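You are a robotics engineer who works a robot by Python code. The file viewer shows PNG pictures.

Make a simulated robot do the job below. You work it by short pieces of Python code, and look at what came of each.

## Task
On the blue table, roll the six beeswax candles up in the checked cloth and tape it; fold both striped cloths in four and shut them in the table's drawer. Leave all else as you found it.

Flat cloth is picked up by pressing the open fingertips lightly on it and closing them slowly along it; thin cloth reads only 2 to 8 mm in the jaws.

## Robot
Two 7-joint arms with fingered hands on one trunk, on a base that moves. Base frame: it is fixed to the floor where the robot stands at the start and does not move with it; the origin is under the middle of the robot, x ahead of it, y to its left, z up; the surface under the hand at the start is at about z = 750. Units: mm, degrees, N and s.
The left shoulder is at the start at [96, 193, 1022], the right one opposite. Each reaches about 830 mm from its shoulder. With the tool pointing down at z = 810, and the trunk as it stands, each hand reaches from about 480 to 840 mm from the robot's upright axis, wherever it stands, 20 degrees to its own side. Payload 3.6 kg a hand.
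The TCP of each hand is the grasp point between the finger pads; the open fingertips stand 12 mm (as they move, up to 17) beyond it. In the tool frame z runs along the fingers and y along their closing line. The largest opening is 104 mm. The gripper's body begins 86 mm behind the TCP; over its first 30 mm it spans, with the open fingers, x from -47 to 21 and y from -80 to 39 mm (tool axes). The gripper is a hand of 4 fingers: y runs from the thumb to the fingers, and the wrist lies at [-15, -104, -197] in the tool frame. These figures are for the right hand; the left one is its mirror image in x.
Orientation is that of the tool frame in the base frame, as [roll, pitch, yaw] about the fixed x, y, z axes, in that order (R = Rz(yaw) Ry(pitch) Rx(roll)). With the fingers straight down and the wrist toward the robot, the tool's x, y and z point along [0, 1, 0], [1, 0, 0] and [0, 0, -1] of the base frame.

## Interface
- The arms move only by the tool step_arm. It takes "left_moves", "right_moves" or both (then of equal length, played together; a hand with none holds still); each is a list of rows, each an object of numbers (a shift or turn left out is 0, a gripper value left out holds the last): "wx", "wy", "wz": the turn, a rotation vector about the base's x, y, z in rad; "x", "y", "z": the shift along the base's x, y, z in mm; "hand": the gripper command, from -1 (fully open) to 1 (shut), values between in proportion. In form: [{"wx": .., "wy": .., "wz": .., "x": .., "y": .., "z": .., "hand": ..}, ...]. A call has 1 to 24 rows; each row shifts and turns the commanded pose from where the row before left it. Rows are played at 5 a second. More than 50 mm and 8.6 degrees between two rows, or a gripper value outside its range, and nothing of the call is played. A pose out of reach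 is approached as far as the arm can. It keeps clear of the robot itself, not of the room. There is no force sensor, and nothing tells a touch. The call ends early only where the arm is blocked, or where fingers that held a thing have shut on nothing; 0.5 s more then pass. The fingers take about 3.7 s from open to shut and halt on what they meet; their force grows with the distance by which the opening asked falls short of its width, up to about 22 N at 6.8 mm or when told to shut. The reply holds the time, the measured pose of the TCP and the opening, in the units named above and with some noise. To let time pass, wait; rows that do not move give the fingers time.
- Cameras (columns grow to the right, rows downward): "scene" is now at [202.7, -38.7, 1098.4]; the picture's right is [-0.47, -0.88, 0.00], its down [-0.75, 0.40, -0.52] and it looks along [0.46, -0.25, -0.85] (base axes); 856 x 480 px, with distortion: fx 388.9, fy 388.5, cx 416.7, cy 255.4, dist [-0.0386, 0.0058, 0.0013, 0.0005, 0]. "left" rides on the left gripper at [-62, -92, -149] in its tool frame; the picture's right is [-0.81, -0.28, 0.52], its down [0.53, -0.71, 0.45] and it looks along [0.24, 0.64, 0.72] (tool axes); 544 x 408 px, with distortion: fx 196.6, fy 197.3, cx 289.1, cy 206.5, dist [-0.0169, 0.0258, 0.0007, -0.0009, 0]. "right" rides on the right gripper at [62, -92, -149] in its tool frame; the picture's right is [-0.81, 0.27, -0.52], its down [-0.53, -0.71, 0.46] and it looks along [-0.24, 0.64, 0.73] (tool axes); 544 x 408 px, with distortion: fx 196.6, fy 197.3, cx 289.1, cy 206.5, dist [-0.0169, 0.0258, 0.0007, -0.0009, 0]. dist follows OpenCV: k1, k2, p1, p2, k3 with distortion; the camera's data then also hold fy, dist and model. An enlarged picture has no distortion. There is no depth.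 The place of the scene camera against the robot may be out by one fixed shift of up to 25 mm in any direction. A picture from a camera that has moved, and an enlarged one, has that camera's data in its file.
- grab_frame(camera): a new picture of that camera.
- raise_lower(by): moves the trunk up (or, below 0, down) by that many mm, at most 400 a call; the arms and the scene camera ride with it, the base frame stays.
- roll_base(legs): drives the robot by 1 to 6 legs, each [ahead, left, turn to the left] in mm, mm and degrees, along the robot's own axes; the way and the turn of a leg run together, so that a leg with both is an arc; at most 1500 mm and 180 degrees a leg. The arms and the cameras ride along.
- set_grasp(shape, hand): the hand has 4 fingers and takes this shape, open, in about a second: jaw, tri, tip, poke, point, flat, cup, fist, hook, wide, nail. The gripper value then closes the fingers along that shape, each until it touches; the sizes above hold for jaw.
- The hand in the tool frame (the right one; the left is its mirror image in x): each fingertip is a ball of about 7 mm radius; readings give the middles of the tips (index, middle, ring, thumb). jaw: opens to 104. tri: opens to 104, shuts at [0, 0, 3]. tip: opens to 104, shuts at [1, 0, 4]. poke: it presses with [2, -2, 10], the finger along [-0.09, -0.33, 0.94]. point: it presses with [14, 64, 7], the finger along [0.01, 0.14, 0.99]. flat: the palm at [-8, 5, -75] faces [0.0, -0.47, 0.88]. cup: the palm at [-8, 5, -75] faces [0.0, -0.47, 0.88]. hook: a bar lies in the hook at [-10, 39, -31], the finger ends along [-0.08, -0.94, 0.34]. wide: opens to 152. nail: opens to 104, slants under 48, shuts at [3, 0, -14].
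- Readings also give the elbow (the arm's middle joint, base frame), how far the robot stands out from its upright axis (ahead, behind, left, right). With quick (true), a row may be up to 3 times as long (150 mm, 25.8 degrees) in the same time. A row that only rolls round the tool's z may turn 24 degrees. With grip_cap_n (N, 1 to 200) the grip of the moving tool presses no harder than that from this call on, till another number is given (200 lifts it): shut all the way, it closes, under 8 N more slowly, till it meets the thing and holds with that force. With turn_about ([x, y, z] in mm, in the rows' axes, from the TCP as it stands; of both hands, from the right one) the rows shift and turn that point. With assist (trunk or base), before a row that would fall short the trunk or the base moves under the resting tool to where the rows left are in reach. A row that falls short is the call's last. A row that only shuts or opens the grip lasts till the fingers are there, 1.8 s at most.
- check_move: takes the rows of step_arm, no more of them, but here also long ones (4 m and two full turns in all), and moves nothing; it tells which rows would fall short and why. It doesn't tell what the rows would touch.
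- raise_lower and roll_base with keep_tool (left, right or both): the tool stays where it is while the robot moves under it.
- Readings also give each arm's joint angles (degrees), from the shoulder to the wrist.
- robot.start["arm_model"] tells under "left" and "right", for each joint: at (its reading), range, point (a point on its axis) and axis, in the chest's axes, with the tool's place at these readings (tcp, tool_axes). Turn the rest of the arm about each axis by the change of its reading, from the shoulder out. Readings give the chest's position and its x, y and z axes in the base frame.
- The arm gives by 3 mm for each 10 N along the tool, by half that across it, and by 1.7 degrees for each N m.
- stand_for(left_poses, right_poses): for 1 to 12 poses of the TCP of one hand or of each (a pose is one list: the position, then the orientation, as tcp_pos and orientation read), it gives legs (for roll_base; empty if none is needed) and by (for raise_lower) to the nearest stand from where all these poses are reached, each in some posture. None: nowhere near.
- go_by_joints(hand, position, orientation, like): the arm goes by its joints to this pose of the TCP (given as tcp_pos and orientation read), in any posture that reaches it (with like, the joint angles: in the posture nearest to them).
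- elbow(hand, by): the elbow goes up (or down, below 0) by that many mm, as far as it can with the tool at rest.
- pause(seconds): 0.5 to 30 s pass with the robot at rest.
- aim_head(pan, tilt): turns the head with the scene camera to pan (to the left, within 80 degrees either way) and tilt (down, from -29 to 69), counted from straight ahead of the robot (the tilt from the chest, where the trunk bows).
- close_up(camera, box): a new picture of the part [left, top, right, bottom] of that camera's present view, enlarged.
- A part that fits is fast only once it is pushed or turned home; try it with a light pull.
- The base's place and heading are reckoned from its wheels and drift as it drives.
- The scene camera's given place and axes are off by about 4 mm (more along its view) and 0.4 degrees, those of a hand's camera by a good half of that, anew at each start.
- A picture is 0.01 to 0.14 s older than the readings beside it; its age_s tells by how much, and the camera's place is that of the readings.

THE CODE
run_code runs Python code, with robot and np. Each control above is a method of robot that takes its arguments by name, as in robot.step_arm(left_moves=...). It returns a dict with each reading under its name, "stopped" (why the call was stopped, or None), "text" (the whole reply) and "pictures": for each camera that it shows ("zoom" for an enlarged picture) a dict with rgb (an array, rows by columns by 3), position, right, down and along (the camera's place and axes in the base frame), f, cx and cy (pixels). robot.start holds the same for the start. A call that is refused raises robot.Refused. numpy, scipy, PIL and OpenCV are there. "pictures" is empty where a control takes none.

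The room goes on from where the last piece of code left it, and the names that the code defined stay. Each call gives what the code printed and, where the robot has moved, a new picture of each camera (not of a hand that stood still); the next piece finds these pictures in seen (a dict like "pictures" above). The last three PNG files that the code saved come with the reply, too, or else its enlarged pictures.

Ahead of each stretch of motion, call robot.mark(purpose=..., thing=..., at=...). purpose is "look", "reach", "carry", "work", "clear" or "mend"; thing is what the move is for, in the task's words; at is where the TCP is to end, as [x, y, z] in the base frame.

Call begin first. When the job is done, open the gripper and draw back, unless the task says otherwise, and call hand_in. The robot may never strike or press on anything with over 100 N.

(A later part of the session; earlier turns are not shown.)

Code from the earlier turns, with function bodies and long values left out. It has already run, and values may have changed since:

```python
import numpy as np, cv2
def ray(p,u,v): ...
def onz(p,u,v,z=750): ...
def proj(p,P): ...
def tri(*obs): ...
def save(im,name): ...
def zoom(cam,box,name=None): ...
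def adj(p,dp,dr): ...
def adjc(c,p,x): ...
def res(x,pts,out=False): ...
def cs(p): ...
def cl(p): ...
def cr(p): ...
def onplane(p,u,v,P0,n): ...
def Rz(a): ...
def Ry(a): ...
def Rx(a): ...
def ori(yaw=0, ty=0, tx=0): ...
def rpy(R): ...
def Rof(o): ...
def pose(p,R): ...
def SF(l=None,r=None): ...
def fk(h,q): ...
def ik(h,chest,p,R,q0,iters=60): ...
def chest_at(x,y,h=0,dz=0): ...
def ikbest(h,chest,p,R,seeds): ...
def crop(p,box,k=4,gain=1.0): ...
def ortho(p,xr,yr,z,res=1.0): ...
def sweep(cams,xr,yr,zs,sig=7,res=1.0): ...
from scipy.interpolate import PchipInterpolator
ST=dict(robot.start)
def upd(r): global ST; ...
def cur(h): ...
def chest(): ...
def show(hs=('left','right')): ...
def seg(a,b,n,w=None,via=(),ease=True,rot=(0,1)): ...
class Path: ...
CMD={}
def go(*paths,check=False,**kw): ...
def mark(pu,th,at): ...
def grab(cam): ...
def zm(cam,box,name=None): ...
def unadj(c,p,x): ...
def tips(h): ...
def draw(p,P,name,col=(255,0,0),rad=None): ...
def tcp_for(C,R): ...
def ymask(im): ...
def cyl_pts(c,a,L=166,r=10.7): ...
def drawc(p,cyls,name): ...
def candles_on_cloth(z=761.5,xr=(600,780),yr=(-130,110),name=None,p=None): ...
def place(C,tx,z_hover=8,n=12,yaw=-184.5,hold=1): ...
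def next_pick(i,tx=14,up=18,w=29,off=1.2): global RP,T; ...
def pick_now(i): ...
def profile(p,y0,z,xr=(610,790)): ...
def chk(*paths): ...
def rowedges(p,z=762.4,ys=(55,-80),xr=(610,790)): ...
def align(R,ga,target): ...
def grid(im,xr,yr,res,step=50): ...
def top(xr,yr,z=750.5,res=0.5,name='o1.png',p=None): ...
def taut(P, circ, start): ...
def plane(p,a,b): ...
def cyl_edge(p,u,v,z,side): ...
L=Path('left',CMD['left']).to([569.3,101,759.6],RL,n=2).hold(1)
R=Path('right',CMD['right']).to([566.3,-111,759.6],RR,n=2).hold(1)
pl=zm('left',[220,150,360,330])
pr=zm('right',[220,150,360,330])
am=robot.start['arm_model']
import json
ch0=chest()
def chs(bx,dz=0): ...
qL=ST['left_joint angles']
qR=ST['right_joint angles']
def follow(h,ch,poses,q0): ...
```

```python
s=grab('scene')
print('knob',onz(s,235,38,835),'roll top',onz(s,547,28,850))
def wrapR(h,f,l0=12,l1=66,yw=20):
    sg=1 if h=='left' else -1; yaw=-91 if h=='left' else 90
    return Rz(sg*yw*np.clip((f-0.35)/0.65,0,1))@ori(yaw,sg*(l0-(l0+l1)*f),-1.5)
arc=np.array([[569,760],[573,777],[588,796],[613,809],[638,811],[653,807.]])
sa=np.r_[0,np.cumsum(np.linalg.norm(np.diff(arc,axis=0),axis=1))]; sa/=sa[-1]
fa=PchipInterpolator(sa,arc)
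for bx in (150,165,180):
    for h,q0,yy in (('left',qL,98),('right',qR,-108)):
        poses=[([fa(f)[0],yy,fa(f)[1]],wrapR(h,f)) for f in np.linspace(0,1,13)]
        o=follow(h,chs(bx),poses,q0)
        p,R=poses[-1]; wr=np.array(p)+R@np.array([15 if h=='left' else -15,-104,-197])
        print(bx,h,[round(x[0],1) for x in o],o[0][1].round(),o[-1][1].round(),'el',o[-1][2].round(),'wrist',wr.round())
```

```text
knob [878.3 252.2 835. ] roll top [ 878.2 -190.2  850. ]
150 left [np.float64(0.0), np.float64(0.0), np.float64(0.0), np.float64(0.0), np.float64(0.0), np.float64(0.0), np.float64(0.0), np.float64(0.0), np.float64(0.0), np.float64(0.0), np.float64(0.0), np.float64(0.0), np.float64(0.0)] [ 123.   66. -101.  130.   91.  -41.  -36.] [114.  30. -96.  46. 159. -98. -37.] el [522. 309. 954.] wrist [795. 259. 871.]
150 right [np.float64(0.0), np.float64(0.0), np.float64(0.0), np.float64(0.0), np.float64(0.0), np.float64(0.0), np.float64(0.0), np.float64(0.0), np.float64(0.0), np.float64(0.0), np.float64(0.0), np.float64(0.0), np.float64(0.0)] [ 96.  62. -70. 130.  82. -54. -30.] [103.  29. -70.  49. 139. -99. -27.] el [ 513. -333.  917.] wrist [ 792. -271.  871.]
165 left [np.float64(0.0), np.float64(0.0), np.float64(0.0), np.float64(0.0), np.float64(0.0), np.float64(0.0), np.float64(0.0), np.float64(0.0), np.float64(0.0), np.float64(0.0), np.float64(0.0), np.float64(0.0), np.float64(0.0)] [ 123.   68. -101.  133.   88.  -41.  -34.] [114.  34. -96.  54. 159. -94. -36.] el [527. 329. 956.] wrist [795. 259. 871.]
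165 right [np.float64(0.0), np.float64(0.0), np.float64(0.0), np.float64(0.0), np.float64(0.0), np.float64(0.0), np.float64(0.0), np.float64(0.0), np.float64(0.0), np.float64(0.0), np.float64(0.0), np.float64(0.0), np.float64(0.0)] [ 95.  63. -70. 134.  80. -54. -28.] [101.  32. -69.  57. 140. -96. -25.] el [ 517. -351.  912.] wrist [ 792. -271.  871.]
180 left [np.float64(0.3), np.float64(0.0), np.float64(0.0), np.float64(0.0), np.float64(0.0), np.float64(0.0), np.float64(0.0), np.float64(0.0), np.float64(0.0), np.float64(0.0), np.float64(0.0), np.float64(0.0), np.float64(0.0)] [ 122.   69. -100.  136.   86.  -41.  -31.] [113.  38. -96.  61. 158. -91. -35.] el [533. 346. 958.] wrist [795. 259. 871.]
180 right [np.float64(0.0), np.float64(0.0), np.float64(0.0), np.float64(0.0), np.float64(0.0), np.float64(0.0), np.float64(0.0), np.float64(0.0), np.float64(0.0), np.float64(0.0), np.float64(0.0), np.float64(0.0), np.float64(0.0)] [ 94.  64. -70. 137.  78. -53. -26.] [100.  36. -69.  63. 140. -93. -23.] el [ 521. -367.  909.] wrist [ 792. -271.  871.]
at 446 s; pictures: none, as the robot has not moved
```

```python
def wrapR(h,f,l0=17,l1=59,yw=15):
    sg=1 if h=='left' else -1; yaw=-91 if h=='left' else 90
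    return Rz(sg*yw*np.clip((f-0.35)/0.65,0,1))@ori(yaw,sg*(l0-(l0+l1)*f),-1.5)
RL=wrapR('left',0); RR=wrapR('right',0)
mark('mend','checked cloth',[571,101,767])
L=Path('left').by([0,0,7],n=1).to([571,101,767],RL,n=5,w=29)
R=Path('right').by([0,0,3.5],n=1).to([568,-110,767],RR,n=5,w=29)
t=chk(L,R)
if 'every row' in t:
    go(L,R)
    r=upd(robot.roll_base(legs=[[65,0,0]],keep_tool='both')); show()
    CMD['left']=cur('left'); CMD['right']=cur('right')
    print(tips('left'),tips('right'))
    pl=zm('left',[200,130,380,330]); pr=zm('right',[200,130,380,330])
    save(np.hstack([pl['rgb'],pr['rgb']]),'b.png')
```

```text
every row is in reach
left fingertips at the last pose, as now bent (base frame): [[571.0, 98.0, 762.0], [563.0, 105.0, 825.0], [576.0, 107.0, 837.0], [576.0, 106.0, 764.0]]
right fingertips at the last pose, as now bent (base frame): [[565.0, -106.0, 760.0], [559.0, -114.0, 825.0], [574.0, -116.0, 836.0], [571.0, -113.0, 762.0]]
t 449.9 stopped None base [160.7, -15.0, -0.3] chest [242.9, -14.8, 1034.2]
  left [572.5, 100.3, 766.5] [178.4, -16.8, -0.7] w 28.1 q [122.6, 69.7, -100.3, 135.4, 82.7, -39.7, -31.9] el [394.0, 460.0, 1007.0]
  right [568.7, -110.9, 765.9] [178.4, 17.1, 179.4] w 26.9 q [93.4, 64.9, -68.2, 137.0, 74.6, -52.2, -26.8] el [395.0, -479.0, 945.0]
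[[572.8  77.7 763.2]
 [567.2 105.3 815.1]
 [580.7 108.7 825.8]
 [573.8 122.5 763.5]] [[ 569.8  -90.1  762.8]
 [ 562.9 -116.9  812.7]
 [ 576.5 -119.8  827.1]
 [ 569.7 -133.4  762.3]]
at 450 s; pictures: scene, right, left, b.png
```

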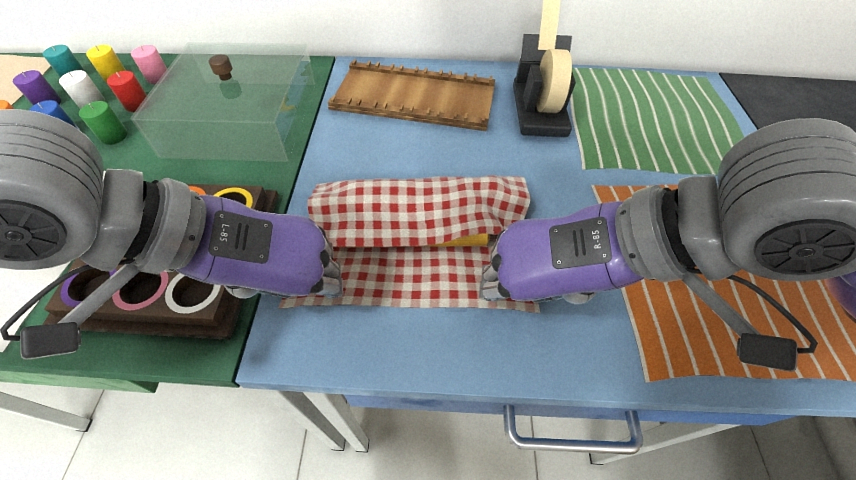

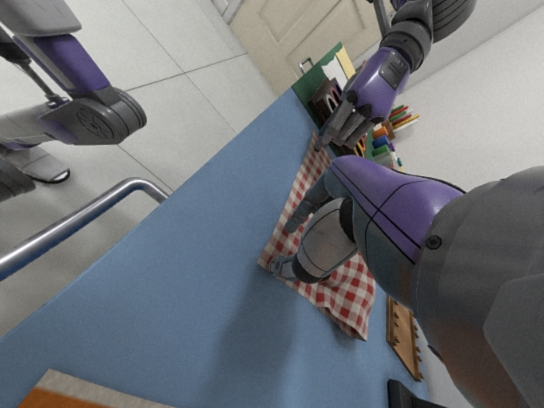

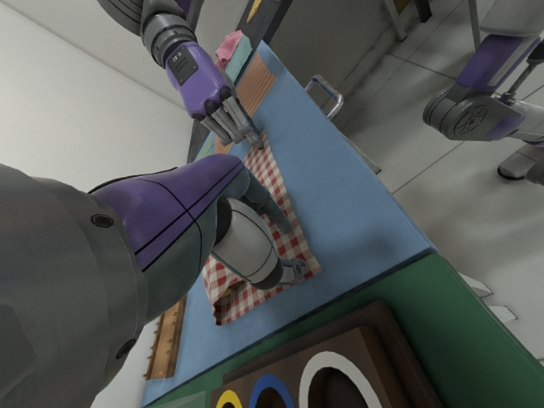

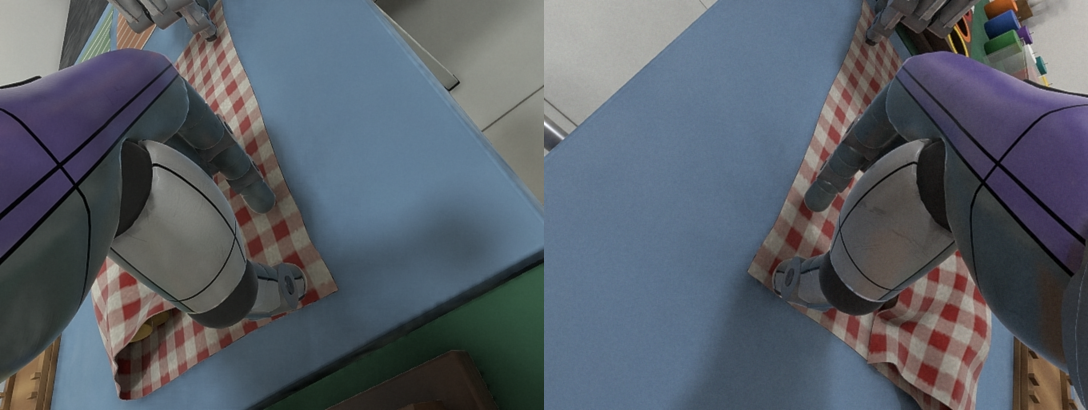

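```python
print('L corner',onz(pl,337,291,751.8),' hem',onz(pl,310,238,751.8),onz(pl,283,175,751.8),onz(pl,258,105,751.8),'side',onz(pl,250,330,751.8))
print('R corner',onz(pr,204,271,751.8),' hem',onz(pr,233,220,751.8),onz(pr,258,160,751.8),onz(pr,285,100,751.8),'side',onz(pr,285,330,751.8))
p=zm('scene',[260,160,560,330],'a.png')
def wrap_paths(sl,sr,yl,yr,n=16):
    L=Path('left',sl); R=Path('right',sr)
    for i in range(1,n+1):
        u=i/n; f=0.5*u+0.5*(3*u*u-2*u**3)
        x,z=fa(f)
        L.add([x+(sl[0][0]-569)*(1-f),yl,z],wrapR('left',f)); R.add([x+(sr[0][0]-569)*(1-f)-2*f,yr,z],wrapR('right',f))
    return L,R
L,R=wrap_paths(CMD['left'],CMD['right'],98,-108); chk(L,R)
```

```text
L corner [561.6 132.8 751.8]  hem [564.1 105.3 751.8] [564.8  65.2 751.8] [562.5   8.  751.8] side [616.2 122.6 751.8]
R corner [ 554.  -137.   751.8]  hem [ 558.3 -107.3  751.8] [559.4 -66.4 751.8] [562.2  -9.9 751.8] side [ 610.2 -136.5  751.8]
every row is in reach
left fingertips at the last pose, as now bent (base frame): [[655.0, 76.0, 806.0], [696.0, 113.0, 824.0], [710.0, 119.0, 814.0], [645.0, 120.0, 805.0]]
right fingertips at the last pose, as now bent (base frame): [[653.0, -87.0, 806.0], [693.0, -124.0, 824.0], [708.0, -131.0, 814.0], [642.0, -130.0, 805.0]]
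at 450 s; pictures: scene, a.png
```

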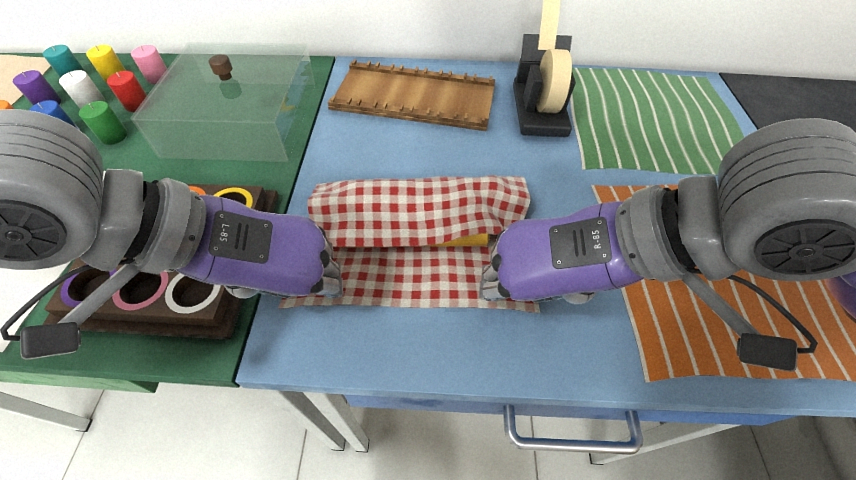

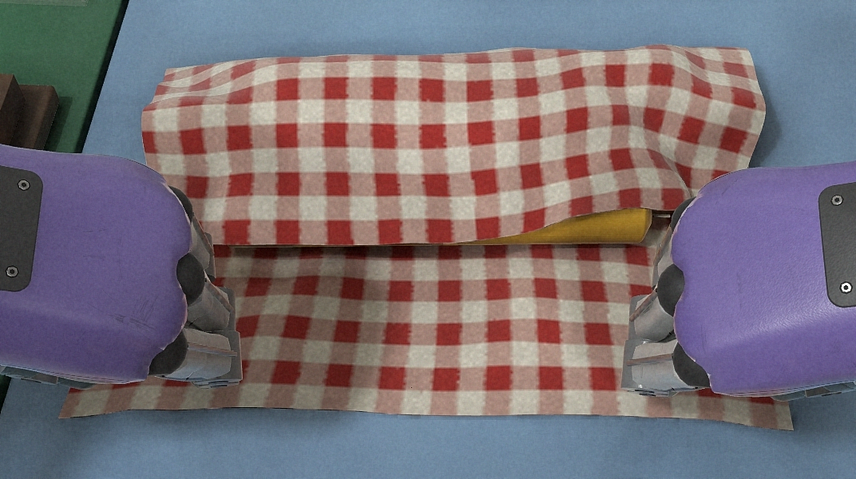

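```python
RL=wrapR('left',0); RR=wrapR('right',0)
mark('reach','checked cloth',[574.5,99,760])
L=Path('left').to([574.5,101.5,763.5],RL,n=1,w=29).to([574.5,101.5,760.0],RL,n=2).hold(1)
R=Path('right').to([569.0,-107,763.5],RR,n=1,w=29).to([569.0,-107,760.1],RR,n=2).hold(1)
for w in (24,19,14,9,4,0):
    L.add(L.a[0]+[0,-0.5,0],RL,w); R.add(R.a[0]+[0,0.5,0],RR,w)
L.hold(1,0); R.hold(1,0)
go(L,R,grip_cap_n=9); show()
print(ST['left_fingertips'],ST['right_fingertips'])
print(tips('left'),tips('right'))
pl=zm('left',[200,130,380,330]); pr=zm('right',[200,130,380,330])
save(np.hstack([pl['rgb'],pr['rgb']]),'b.png')
p=zm('scene',[260,160,560,330],'a.png')
```

```text
t 454.3 stopped None base [160.8, -15.0, -0.3] chest [242.4, -14.7, 1034.3]
  left [573.3, 98.6, 762.8] [178.4, -16.9, -0.7] w 0.0 q [121.8, 69.1, -100.4, 135.0, 81.8, -39.3, -31.6] el [397.0, 459.0, 1005.0]
  right [568.6, -104.1, 761.6] [178.4, 17.2, 179.5] w 9.0 q [92.8, 63.4, -68.7, 136.8, 72.5, -52.4, -25.4] el [400.0, -474.0, 939.0]
[[-0.8, 6.0, 5.3], [7.7, -3.0, -47.1], [24.9, -6.6, -55.9], [0.9, -6.0, 4.4]] [[0.8, 6.8, 3.3], [-8.8, -1.9, -58.8], [-24.3, -4.7, -66.2], [-0.6, -6.3, 1.2]]
[[574.   92.4 757.7]
 [567.1 103.  810. ]
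 [581.  106.7 823.3]
 [575.6 104.4 758.7]] [[ 568.8  -97.2  758.4]
 [ 559.6 -107.6  820.3]
 [ 572.2 -110.7  831.9]
 [ 569.5 -110.4  760.5]]
at 456 s; pictures: scene, right, left, b.png, a.png
```

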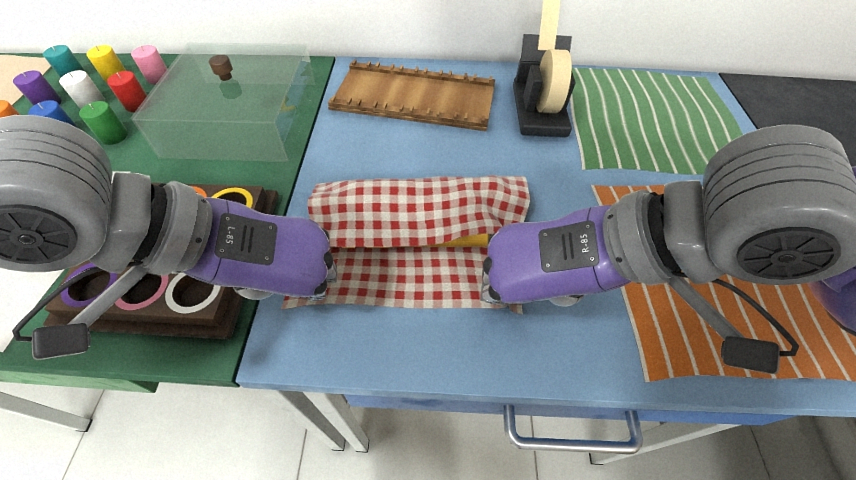

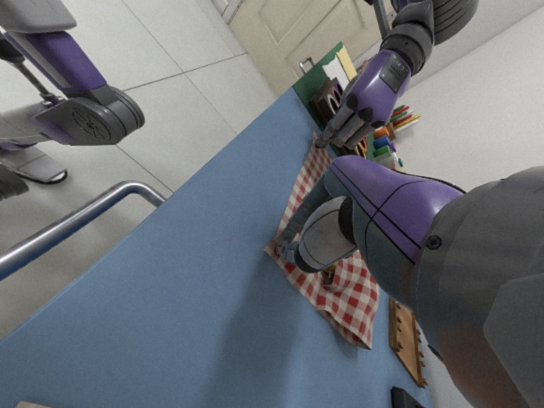

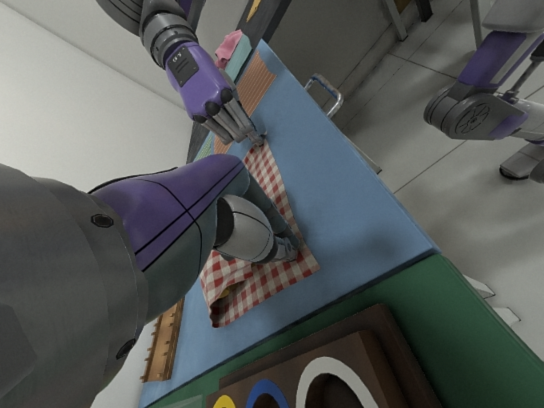

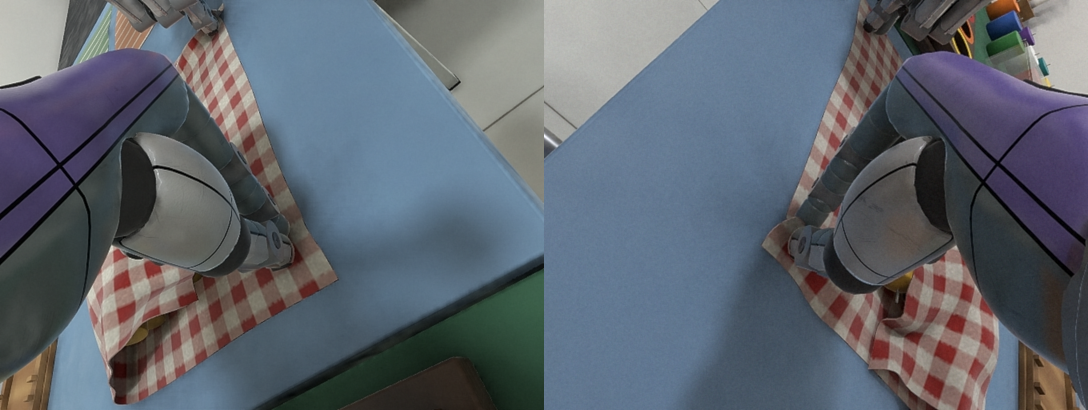

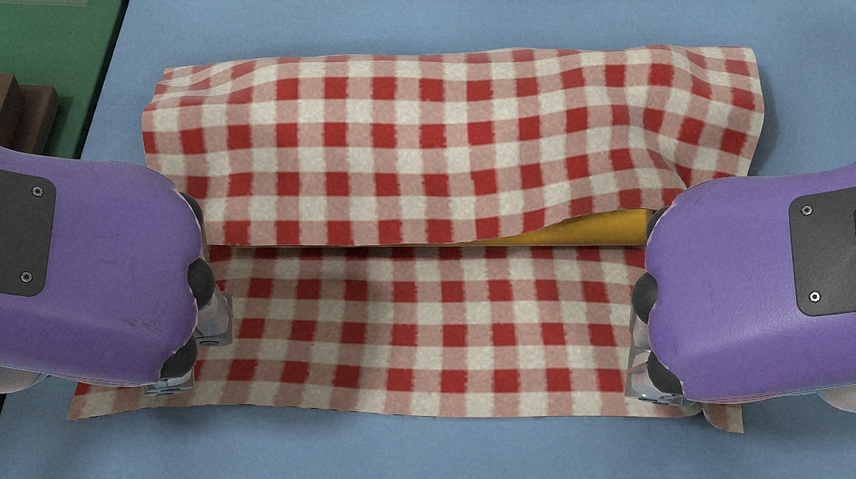

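```python
RL2=ori(-91,15,-3.0)
mark('mend','checked cloth',[575.5,100,760.5])
L=Path('left',CMD['left']).to([575,100,768],RL2,n=1).to([575.5,101,768],RL2,n=1,w=31).hold(4,31).to([575.5,101,760.3],RL2,n=2).hold(1)
go(L); print(tips('left'),ST['left_tcp_pos'])
L=Path('left',CMD['left'])
for w in (27,23,19,15): L.add(L.a[0]+[0,-0.4,0],RL2,w)
go(L,grip_cap_n=9); show()
print(ST['left_fingertips'])
print(tips('left'))
pl=zm('left',[230,190,350,300],'b.png')
p=zm('scene',[260,230,400,330],'a.png')
```

```text
[[575.1  77.6 760.6]
 [570.8 106.9 810.7]
 [585.1 110.7 822.7]
 [577.2 125.3 760. ]] [574.8, 101.2, 763.6]
t 459.7 stopped None base [160.9, -15.0, -0.3] chest [242.6, -14.9, 1034.3]
  left [575.0, 99.1, 761.8] [176.9, -15.1, -0.3] w 16.0 q [121.2, 69.3, -99.8, 133.2, 86.7, -38.7, -35.3] el [396.0, 459.0, 1004.0]
  right [568.7, -104.1, 761.5] [178.3, 17.1, 179.5] w 9.0 q [92.8, 63.4, -68.6, 136.8, 72.5, -52.4, -25.4] el [400.0, -474.0, 939.0]
[[-1.0, 13.1, 3.2], [8.7, -3.8, -47.6], [25.6, -7.1, -55.7], [0.4, -10.0, 1.1]]
[[574.6  85.8 759.1]
 [571.1 105.5 809.8]
 [585.4 109.1 821.8]
 [575.9 109.  760.3]]
at 460 s; pictures: scene, left, b.png, a.png
```

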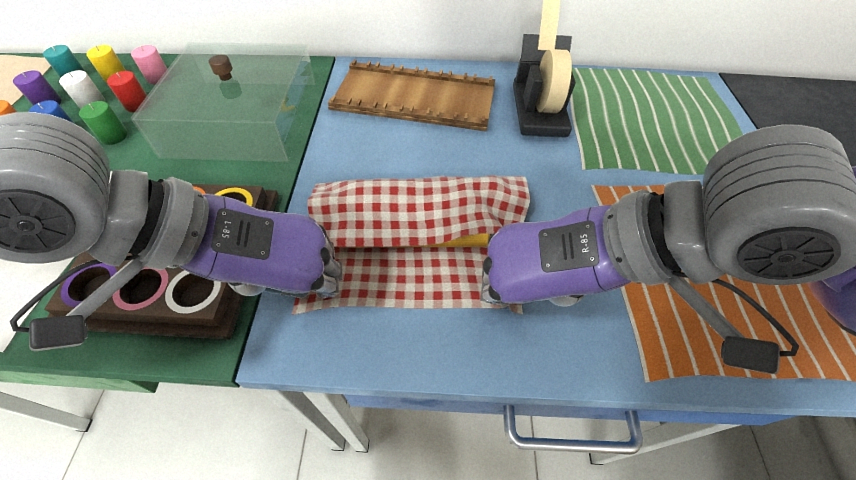

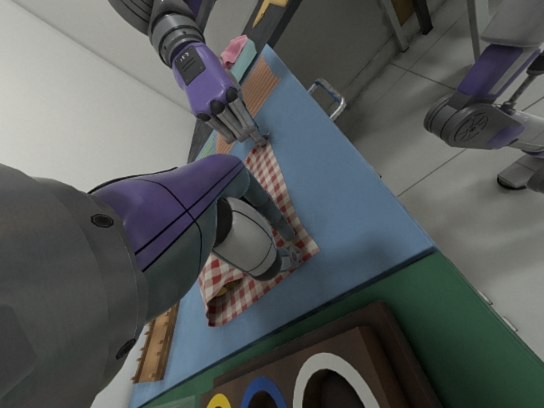

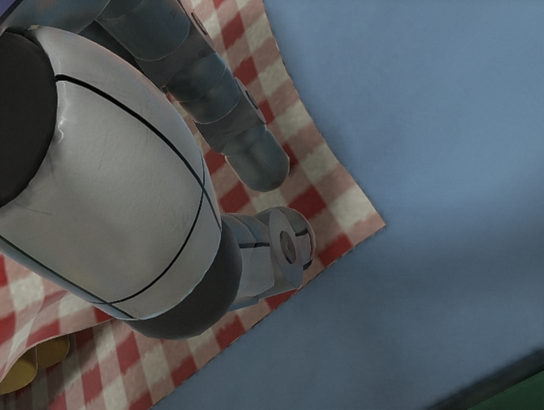

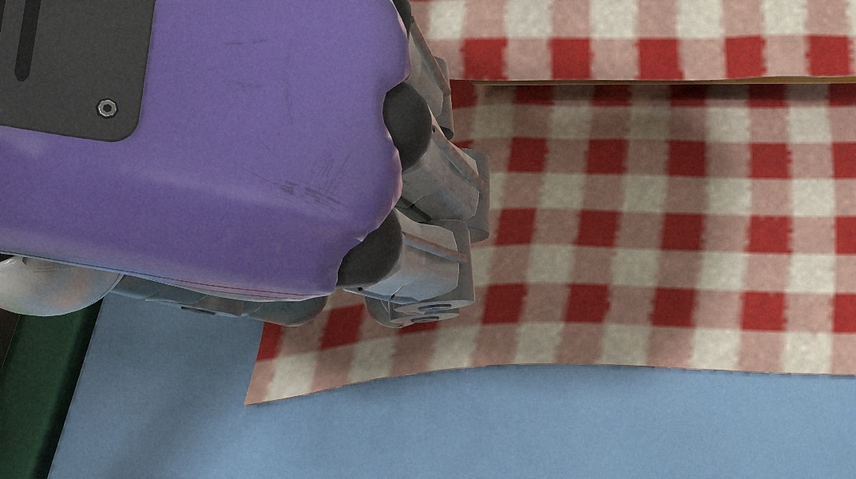

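```python
print(tri((pl,386,226),(p,246,404)), onz(pl,386,226,751.8), onz(p,246,404,751.8))
print([onz(p,u,v,751.8) for u,v in [(330,381),(440,365),(600,364),(800,373)]])
print([onz(pl,u,v,751.8) for u,v in [(340,163),(295,90),(265,20),(300,290),(200,370)]])
pr=zm('right',[285,100,365,180],'c.png')
draw(pr,tips('left')[[0,3]],'c.png',rad=7)
draw(pl,tips('left')[[0,3]],'b.png',rad=7)
```

```text
(array([553.1, 117.4, 750.8]), [1.1, 1.1]) [553.8 117.8 751.8] [551.5 116.8 751.8]
[array([556.9,  99.7, 751.8]), array([560.8,  76.5, 751.8]), array([561.2,  42. , 751.8]), array([559.1,  -1.3, 751.8])]
[array([558.7,  95.9, 751.8]), array([563.2,  66.4, 751.8]), array([564.1,  35.3, 751.8]), array([582.7, 117.1, 751.8]), array([622.8, 117.4, 751.8])]
at 460 s; pictures: c.png, b.png
```

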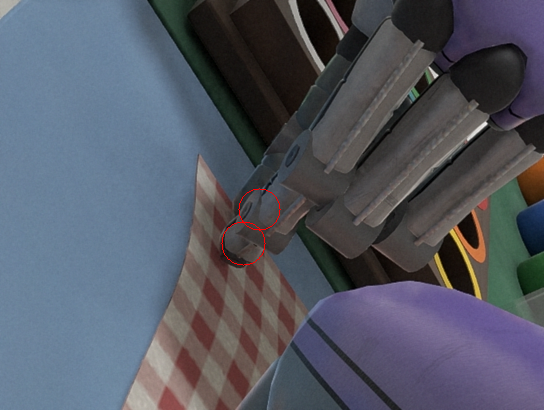

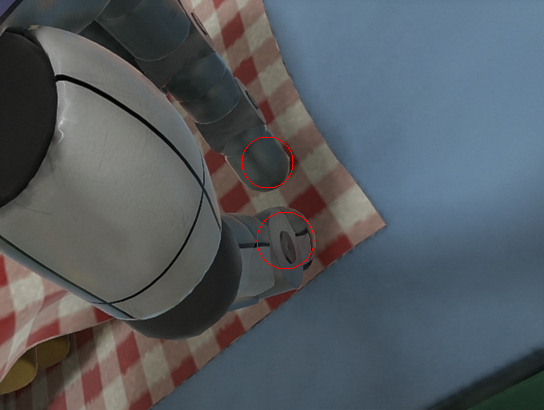

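```python
RL3=ori(-91,15,0.5)
L=Path('left',CMD['left'])
for w in (19,23,27,30): L.add(L.a[0]+[0.2,0.3,0],RL2,w)
L.hold(1,30).to([576,100.5,760.0],RL3,n=2).hold(1)
go(L); print(tips('left'),ST['left_tcp_pos'],ST['left_fingertips'])
pl=zm('left',[230,190,350,300],'c.png')
print(onz(pl,386,226,751.8))
```

```text
[[576.   85.6 759.3]
 [572.  104.5 810.8]
 [585.5 107.2 823.9]
 [577.6 120.9 759.4]] [576.5, 100.8, 761.6] [[-0.8, 15.2, 2.0], [8.6, -4.2, -48.6], [25.0, -7.3, -57.7], [0.1, -20.1, 2.6]]
[555.7 119.7 751.8]
at 462 s; pictures: scene, left, c.png
```

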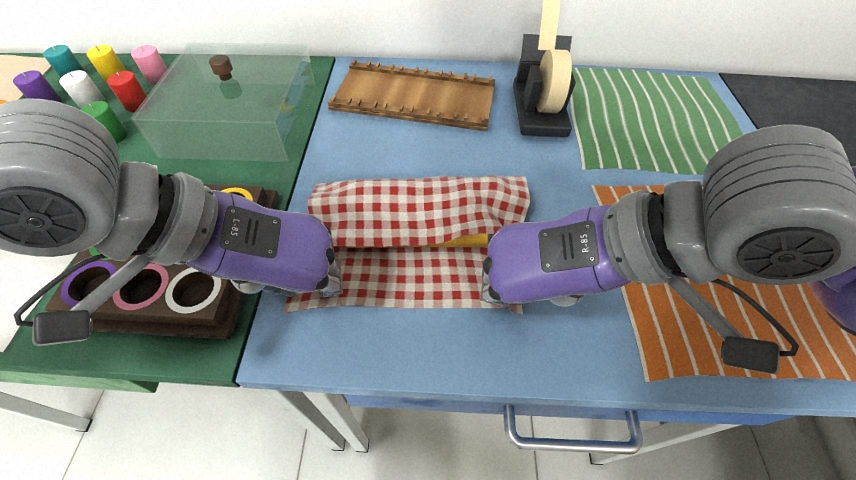

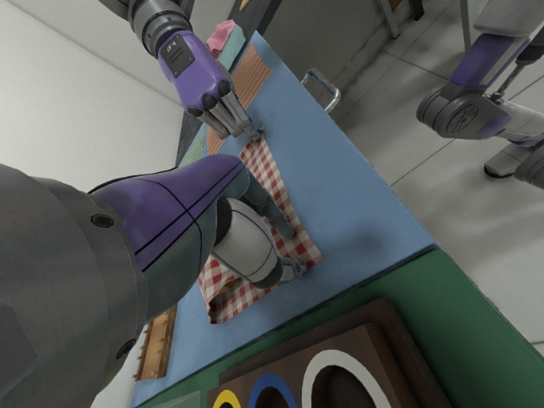

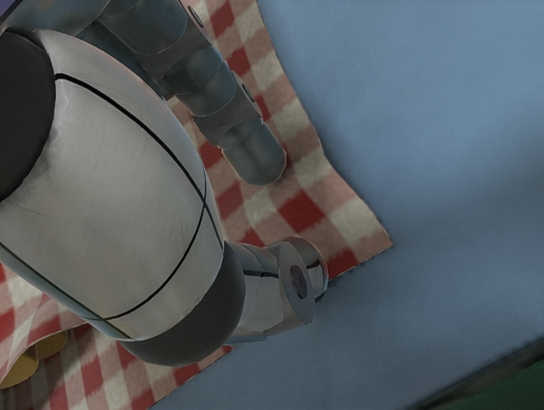

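```python
RL3=ori(-91,15,-1.0)
L=Path('left',CMD['left']).to([575,100,766],RL3,n=1,w=30).to([572,96,766],RL3,n=1).hold(1)
go(L); print(tips('left'),ST['left_tcp_pos'],ST['left_fingertips'])
pl=zm('left',[230,190,350,300],'c.png')
p=zm('scene',[260,230,400,330],'a.png')
```

```text
[[572.6  74.5 762.7]
 [568.9 100.3 813.9]
 [581.4 103.4 825.9]
 [573.7 118.9 762. ]] [572.1, 95.9, 765.8] [[0.0, 21.3, 3.5], [9.5, -3.6, -47.3], [24.7, -6.8, -55.7], [0.2, -23.1, 3.6]]
at 463 s; pictures: scene, left, c.png, a.png
```

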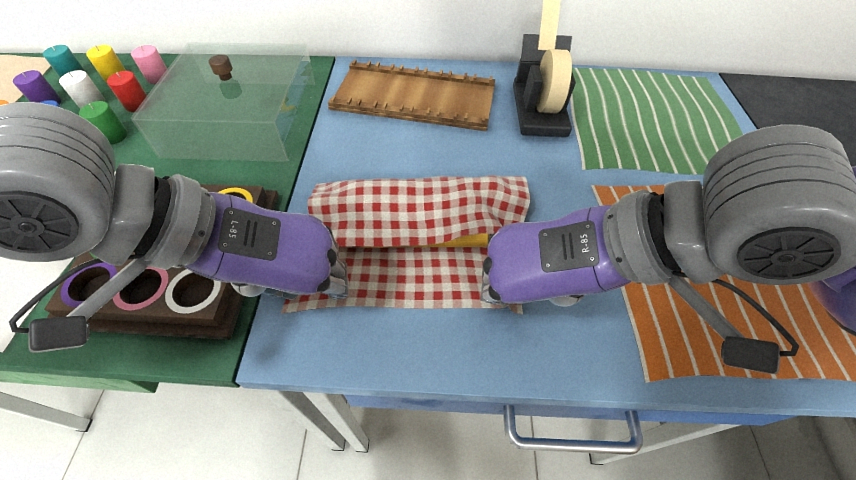

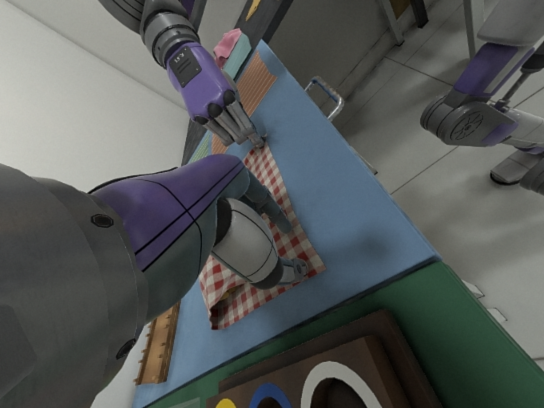

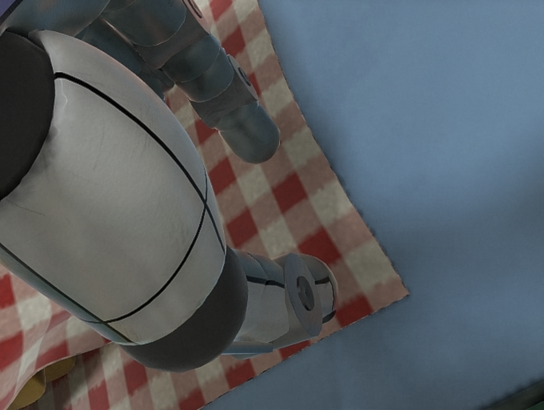

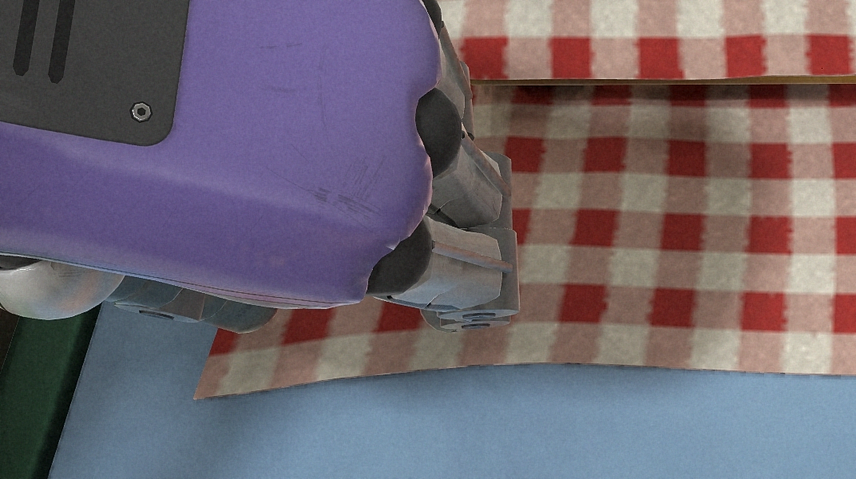

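```python
c=onz(pl,409,293,751.8); print('corner',c,onz(p,194,398,751.8),[onz(pl,u,v,751.8) for u,v in [(350,205),(300,110)]])
RL3=ori(-91,15,-0.2)
yc=c[1]-30
L=Path('left',CMD['left']).to([572,yc,763.5],RL3,n=1,w=30).to([572,yc,760.2],RL3,n=1).hold(2)
for w in (26,22,18,14): L.add(L.a[0]+[0,-0.6,0],RL3,w)
go(L,grip_cap_n=9); show(['left'])
print(ST['left_fingertips']); print(tips('left'))
pl=zm('left',[230,190,350,300],'c.png')
p=zm('scene',[260,230,400,330],'a.png')
```

```text
corner [555.1 128.5 751.8] [552.9 128.2 751.8] [array([560.2, 101.7, 751.8]), array([563.2,  67.7, 751.8])]
t 465.8 stopped None base [160.9, -15.0, -0.3] chest [242.6, -14.7, 1034.3]
  left [572.3, 96.2, 761.9] [179.8, -15.4, -1.0] w 12.1 q [121.5, 67.5, -99.3, 134.6, 82.0, -41.7, -29.7] el [405.0, 455.0, 1004.0]
[[-1.0, 10.2, 3.3], [7.9, -3.7, -53.5], [24.9, -7.8, -60.9], [-0.7, -10.5, 2.2]]
[[572.   86.  758.5]
 [565.8 100.2 815.6]
 [580.3 104.1 827.2]
 [572.4 106.7 759.6]]
at 466 s; pictures: scene, left, c.png, a.png
```

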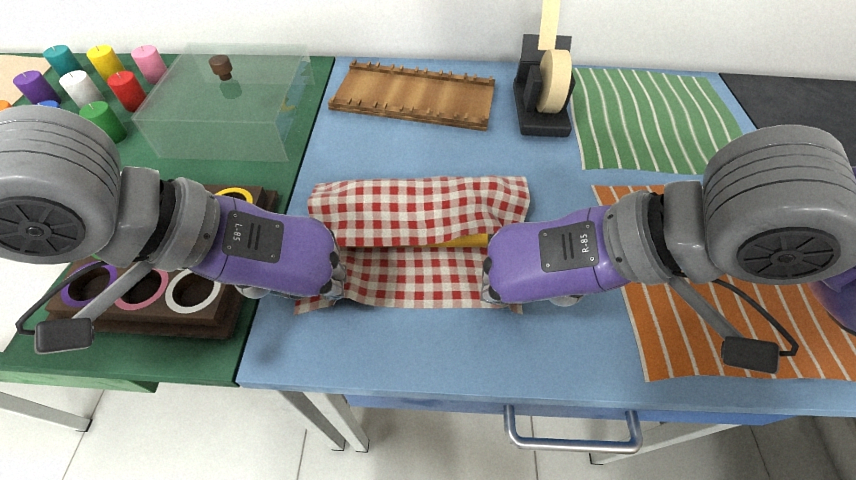

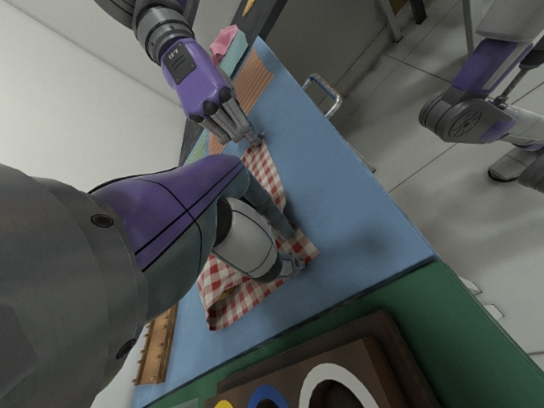

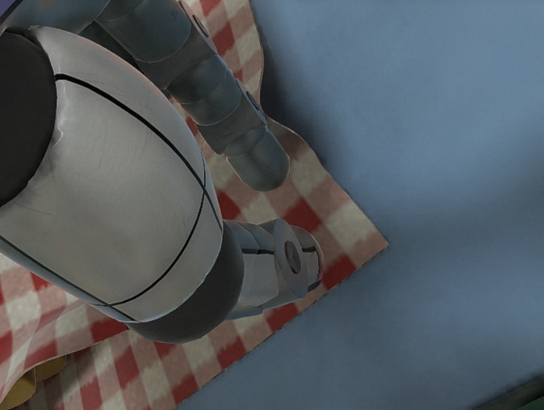

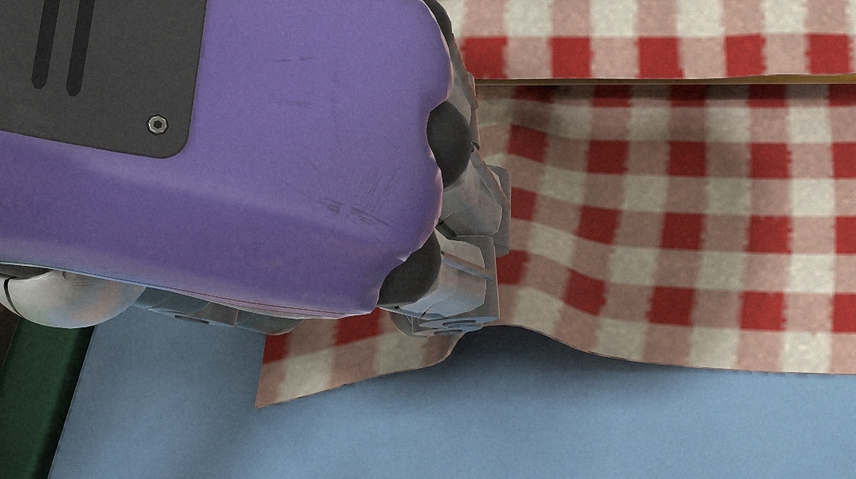

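```python
print('corner',onz(pl,388,244,751.8))
L=Path('left',CMD['left']).to([577,114,760.2],RL3,n=4).hold(1).to([577,114,766],RL3,n=1).to([574,99,766],RL3,n=3,w=37).hold(2,37)
go(L); show(['left']); print(tips('left'))
pl=zm('left',[230,190,350,300],'c.png')
p=zm('scene',[260,230,400,330],'a.png')
```

```text
corner [553.2 118.2 751.8]
t 468.7 stopped None base [160.9, -15.0, -0.3] chest [242.9, -14.7, 1033.7]
  left [574.3, 99.1, 766.1] [179.8, -15.0, -1.0] w 34.7 q [124.2, 67.8, -101.0, 134.1, 84.6, -41.6, -31.1] el [404.0, 456.0, 1010.0]
[[574.9  74.2 761.6]
 [571.  103.1 814.5]
 [584.5 105.9 826.9]
 [575.5 126.3 762.9]]
at 469 s; pictures: scene, left, c.png, a.png
```

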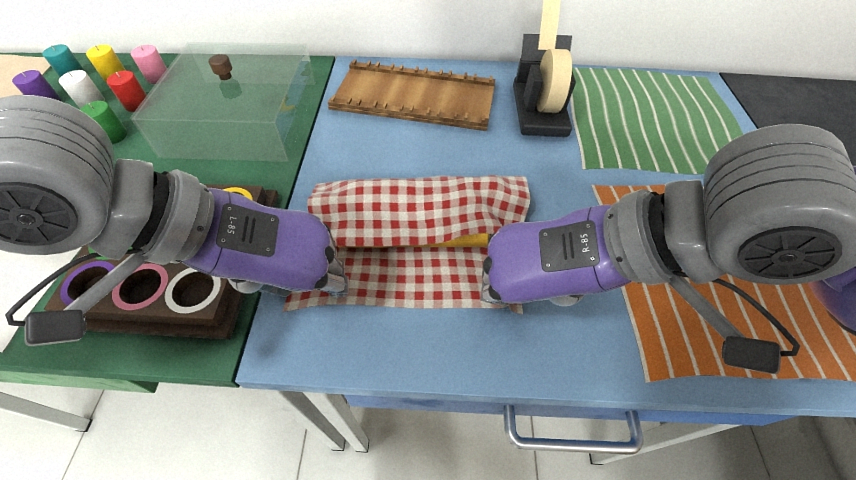

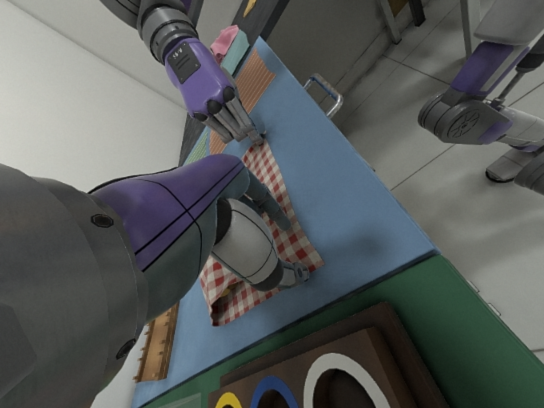

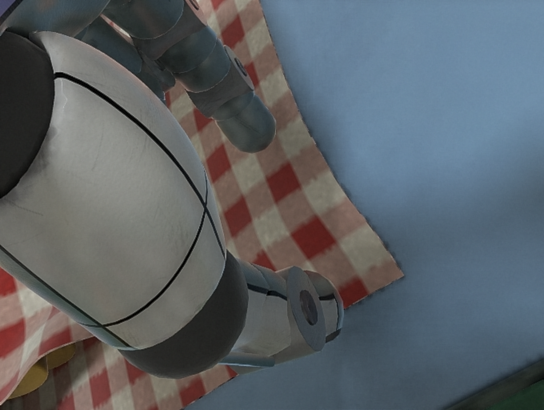

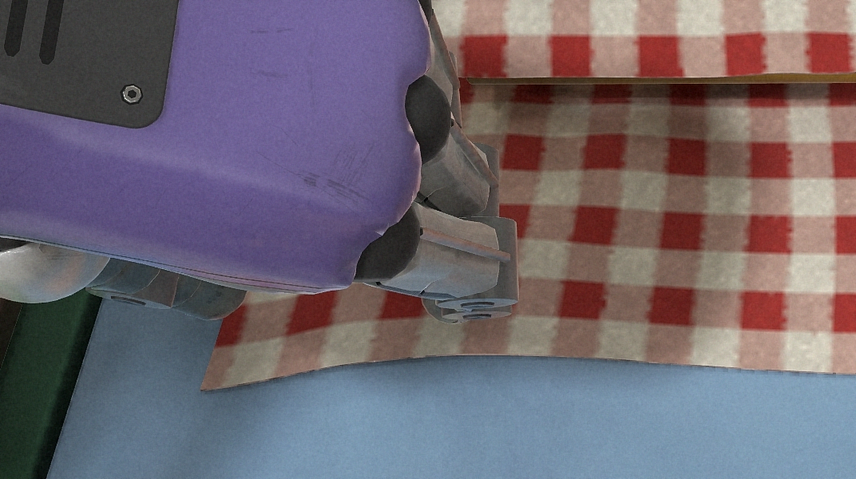

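```python
print(tri((pl,403,275),(p,200,390)))
def hem_pts(p,us,v0,v1):
    im=p['rgb'].astype(float); out=[]
    for u in us:
        col=im[v0:v1,u-1:u+2].mean(1); d=col[:,0]-col[:,2]
        i=np.where(d>0)[0][-1]; out.append((u,v0+i+0.5))
    return out
hs=hem_pts(p,range(220,850,50),335,420)
im=pl['rgb'].astype(float); hl=[]
for v in range(5,270,5):
    row=im[v,250:430]; d=row[:,0]-row[:,2]; i=np.where(d>3)[0]
    if len(i): hl.append((250+i[-1]+0.5,v))
hl=np.array(hl)
for u,v in hs:
    best=None
    for z in np.arange(745,775,0.25):
        X=onz(p,u,v,z); a,b=proj(pl,X)[0]
        if not 5<b<270: continue
        e=abs(a-np.interp(b,hl[:,1],hl[:,0]))
        if best is None or e<best[0]: best=(e,X)
    if best: print(u,round(best[0],1),best[1])
```

```text
(array([556.1, 127.5, 751.5]), [1.2, 1.2])
220 11.8 [557.1 124.5 747.5]
270 9.1 [560.5 114.9 745. ]
320 8.2 [563.2 104.4 745. ]
370 6.7 [550.   85.4 774.2]
420 1.3 [550.9  75.3 774.8]
470 0.1 [554.3  66.4 769.5]
520 0.1 [555.2  56.6 767.2]
570 0.0 [556.6  46.7 764. ]
620 2.7 [558.8  36.9 758.5]
670 8.2 [562.9  27.3 748.5]
at 469 s; pictures: none, as the robot has not moved
```

```python
pr=zm('right',[270,110,350,250],'c.png')
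print(tips('left'))
```

```text
[[574.9  74.2 761.6]
 [571.  103.1 814.5]
 [584.5 105.9 826.9]
 [575.5 126.3 762.9]]
at 469 s; pictures: c.png
```

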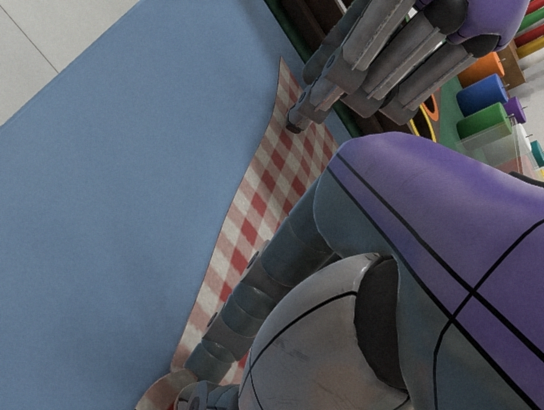

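```python
RL3=ori(-87,15,-0.2)
L=Path('left',CMD['left']).to([573,93.5,764.5],RL3,n=1,w=37).to([573,93.5,760.2],RL3,n=1).hold(2)
for w in (33,29,25,21,17): L.add(L.a[0]+[0,0.0,0],RL3,w)
go(L,grip_cap_n=9); show(['left'])
print(ST['left_fingertips']); print(tips('left'))
pl=zm('left',[230,190,350,300],'c.png')
p=zm('scene',[260,230,400,330],'a.png')
```

```text
t 471.3 stopped None base [160.8, -15.0, -0.3] chest [242.7, -14.7, 1033.8]
  left [572.9, 93.6, 761.5] [179.8, -15.0, 3.2] w 16.4 q [123.0, 67.0, -101.1, 135.9, 76.3, -41.3, -20.8] el [408.0, 453.0, 1006.0]
[[-1.3, 10.9, 2.1], [7.8, -3.7, -54.8], [24.6, -5.6, -62.2], [-0.5, -9.7, 2.1]]
[[572.8  82.7 759.2]
 [566.   97.1 816.4]
 [580.2  99.8 827.9]
 [572.4 103.3 759.3]]
at 471 s; pictures: scene, left, c.png, a.png
```

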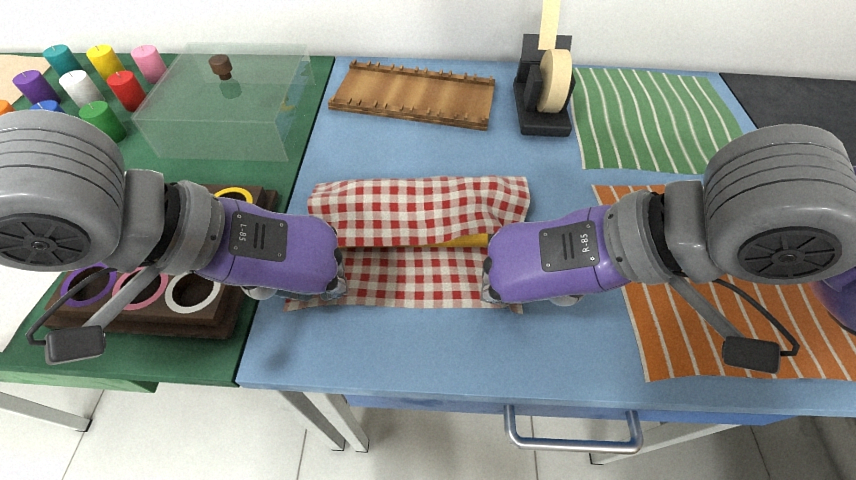

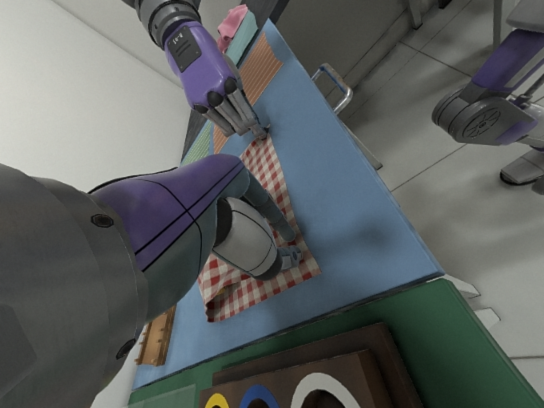

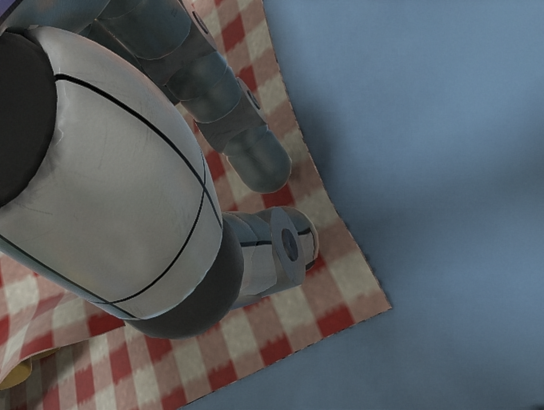

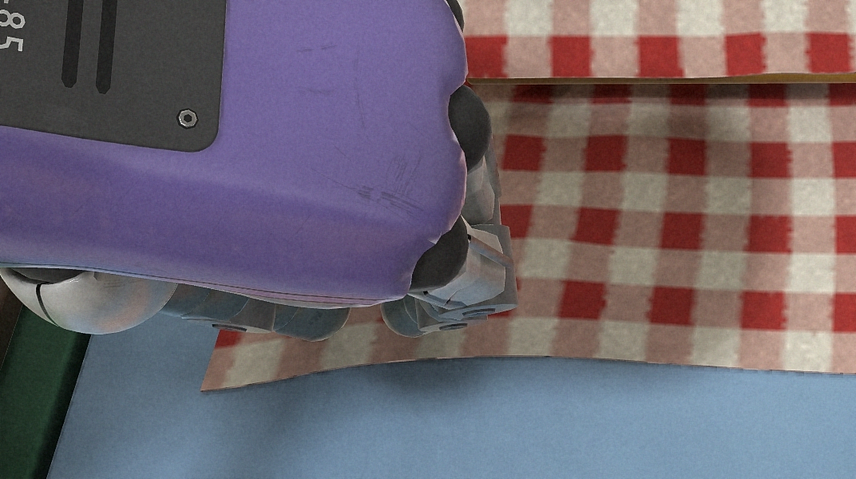

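```python
RL3=ori(-87,15,-1.3)
L=Path('left',CMD['left']).to([573,94,766],RL3,n=1).to([572.5,102,766],RL3,n=2,w=50).hold(5,50)
go(L); print(tips('left'))
L=Path('left',CMD['left']).to([572.5,102,759.2],RL3,n=2).hold(2)
go(L); print(tips('left'),ST['left_tcp_pos'])
pl=zm('left',[230,190,350,300],'b.png')
L=Path('left',CMD['left'])
for w in (46,42,38,34,30,26): L.add(L.a[0]+[0,-1.5,0],RL3,w)
go(L,grip_cap_n=9); show(['left'])
print(ST['left_fingertips']); print(tips('left'))
pl=zm('left',[230,190,350,300],'c.png')
p=zm('scene',[260,230,400,330],'a.png')
```

```text
[[575.9  70.  762.6]
 [568.  106.5 813.4]
 [581.1 110.2 825.4]
 [571.7 134.8 762.3]]
[[575.9  69.9 759.1]
 [568.1 106.2 810.1]
 [581.2 109.8 822.1]
 [572.9 134.4 759.3]] [572.2, 102.2, 762.6]
t 475.6 stopped None base [160.8, -15.0, -0.3] chest [242.5, -14.8, 1033.8]
  left [572.3, 93.3, 761.3] [178.9, -15.1, 3.3] w 19.5 q [122.0, 67.6, -100.5, 135.9, 76.8, -40.4, -21.8] el [404.0, 455.0, 1004.0]
[[-1.0, 12.3, 3.2], [8.6, -2.8, -56.9], [25.6, -5.1, -63.7], [0.7, -13.2, 1.7]]
[[572.8  81.  758.2]
 [565.6  96.8 818.4]
 [580.1 100.1 829.4]
 [572.7 106.5 759.6]]
at 476 s; pictures: scene, b.png, c.png, a.png
```

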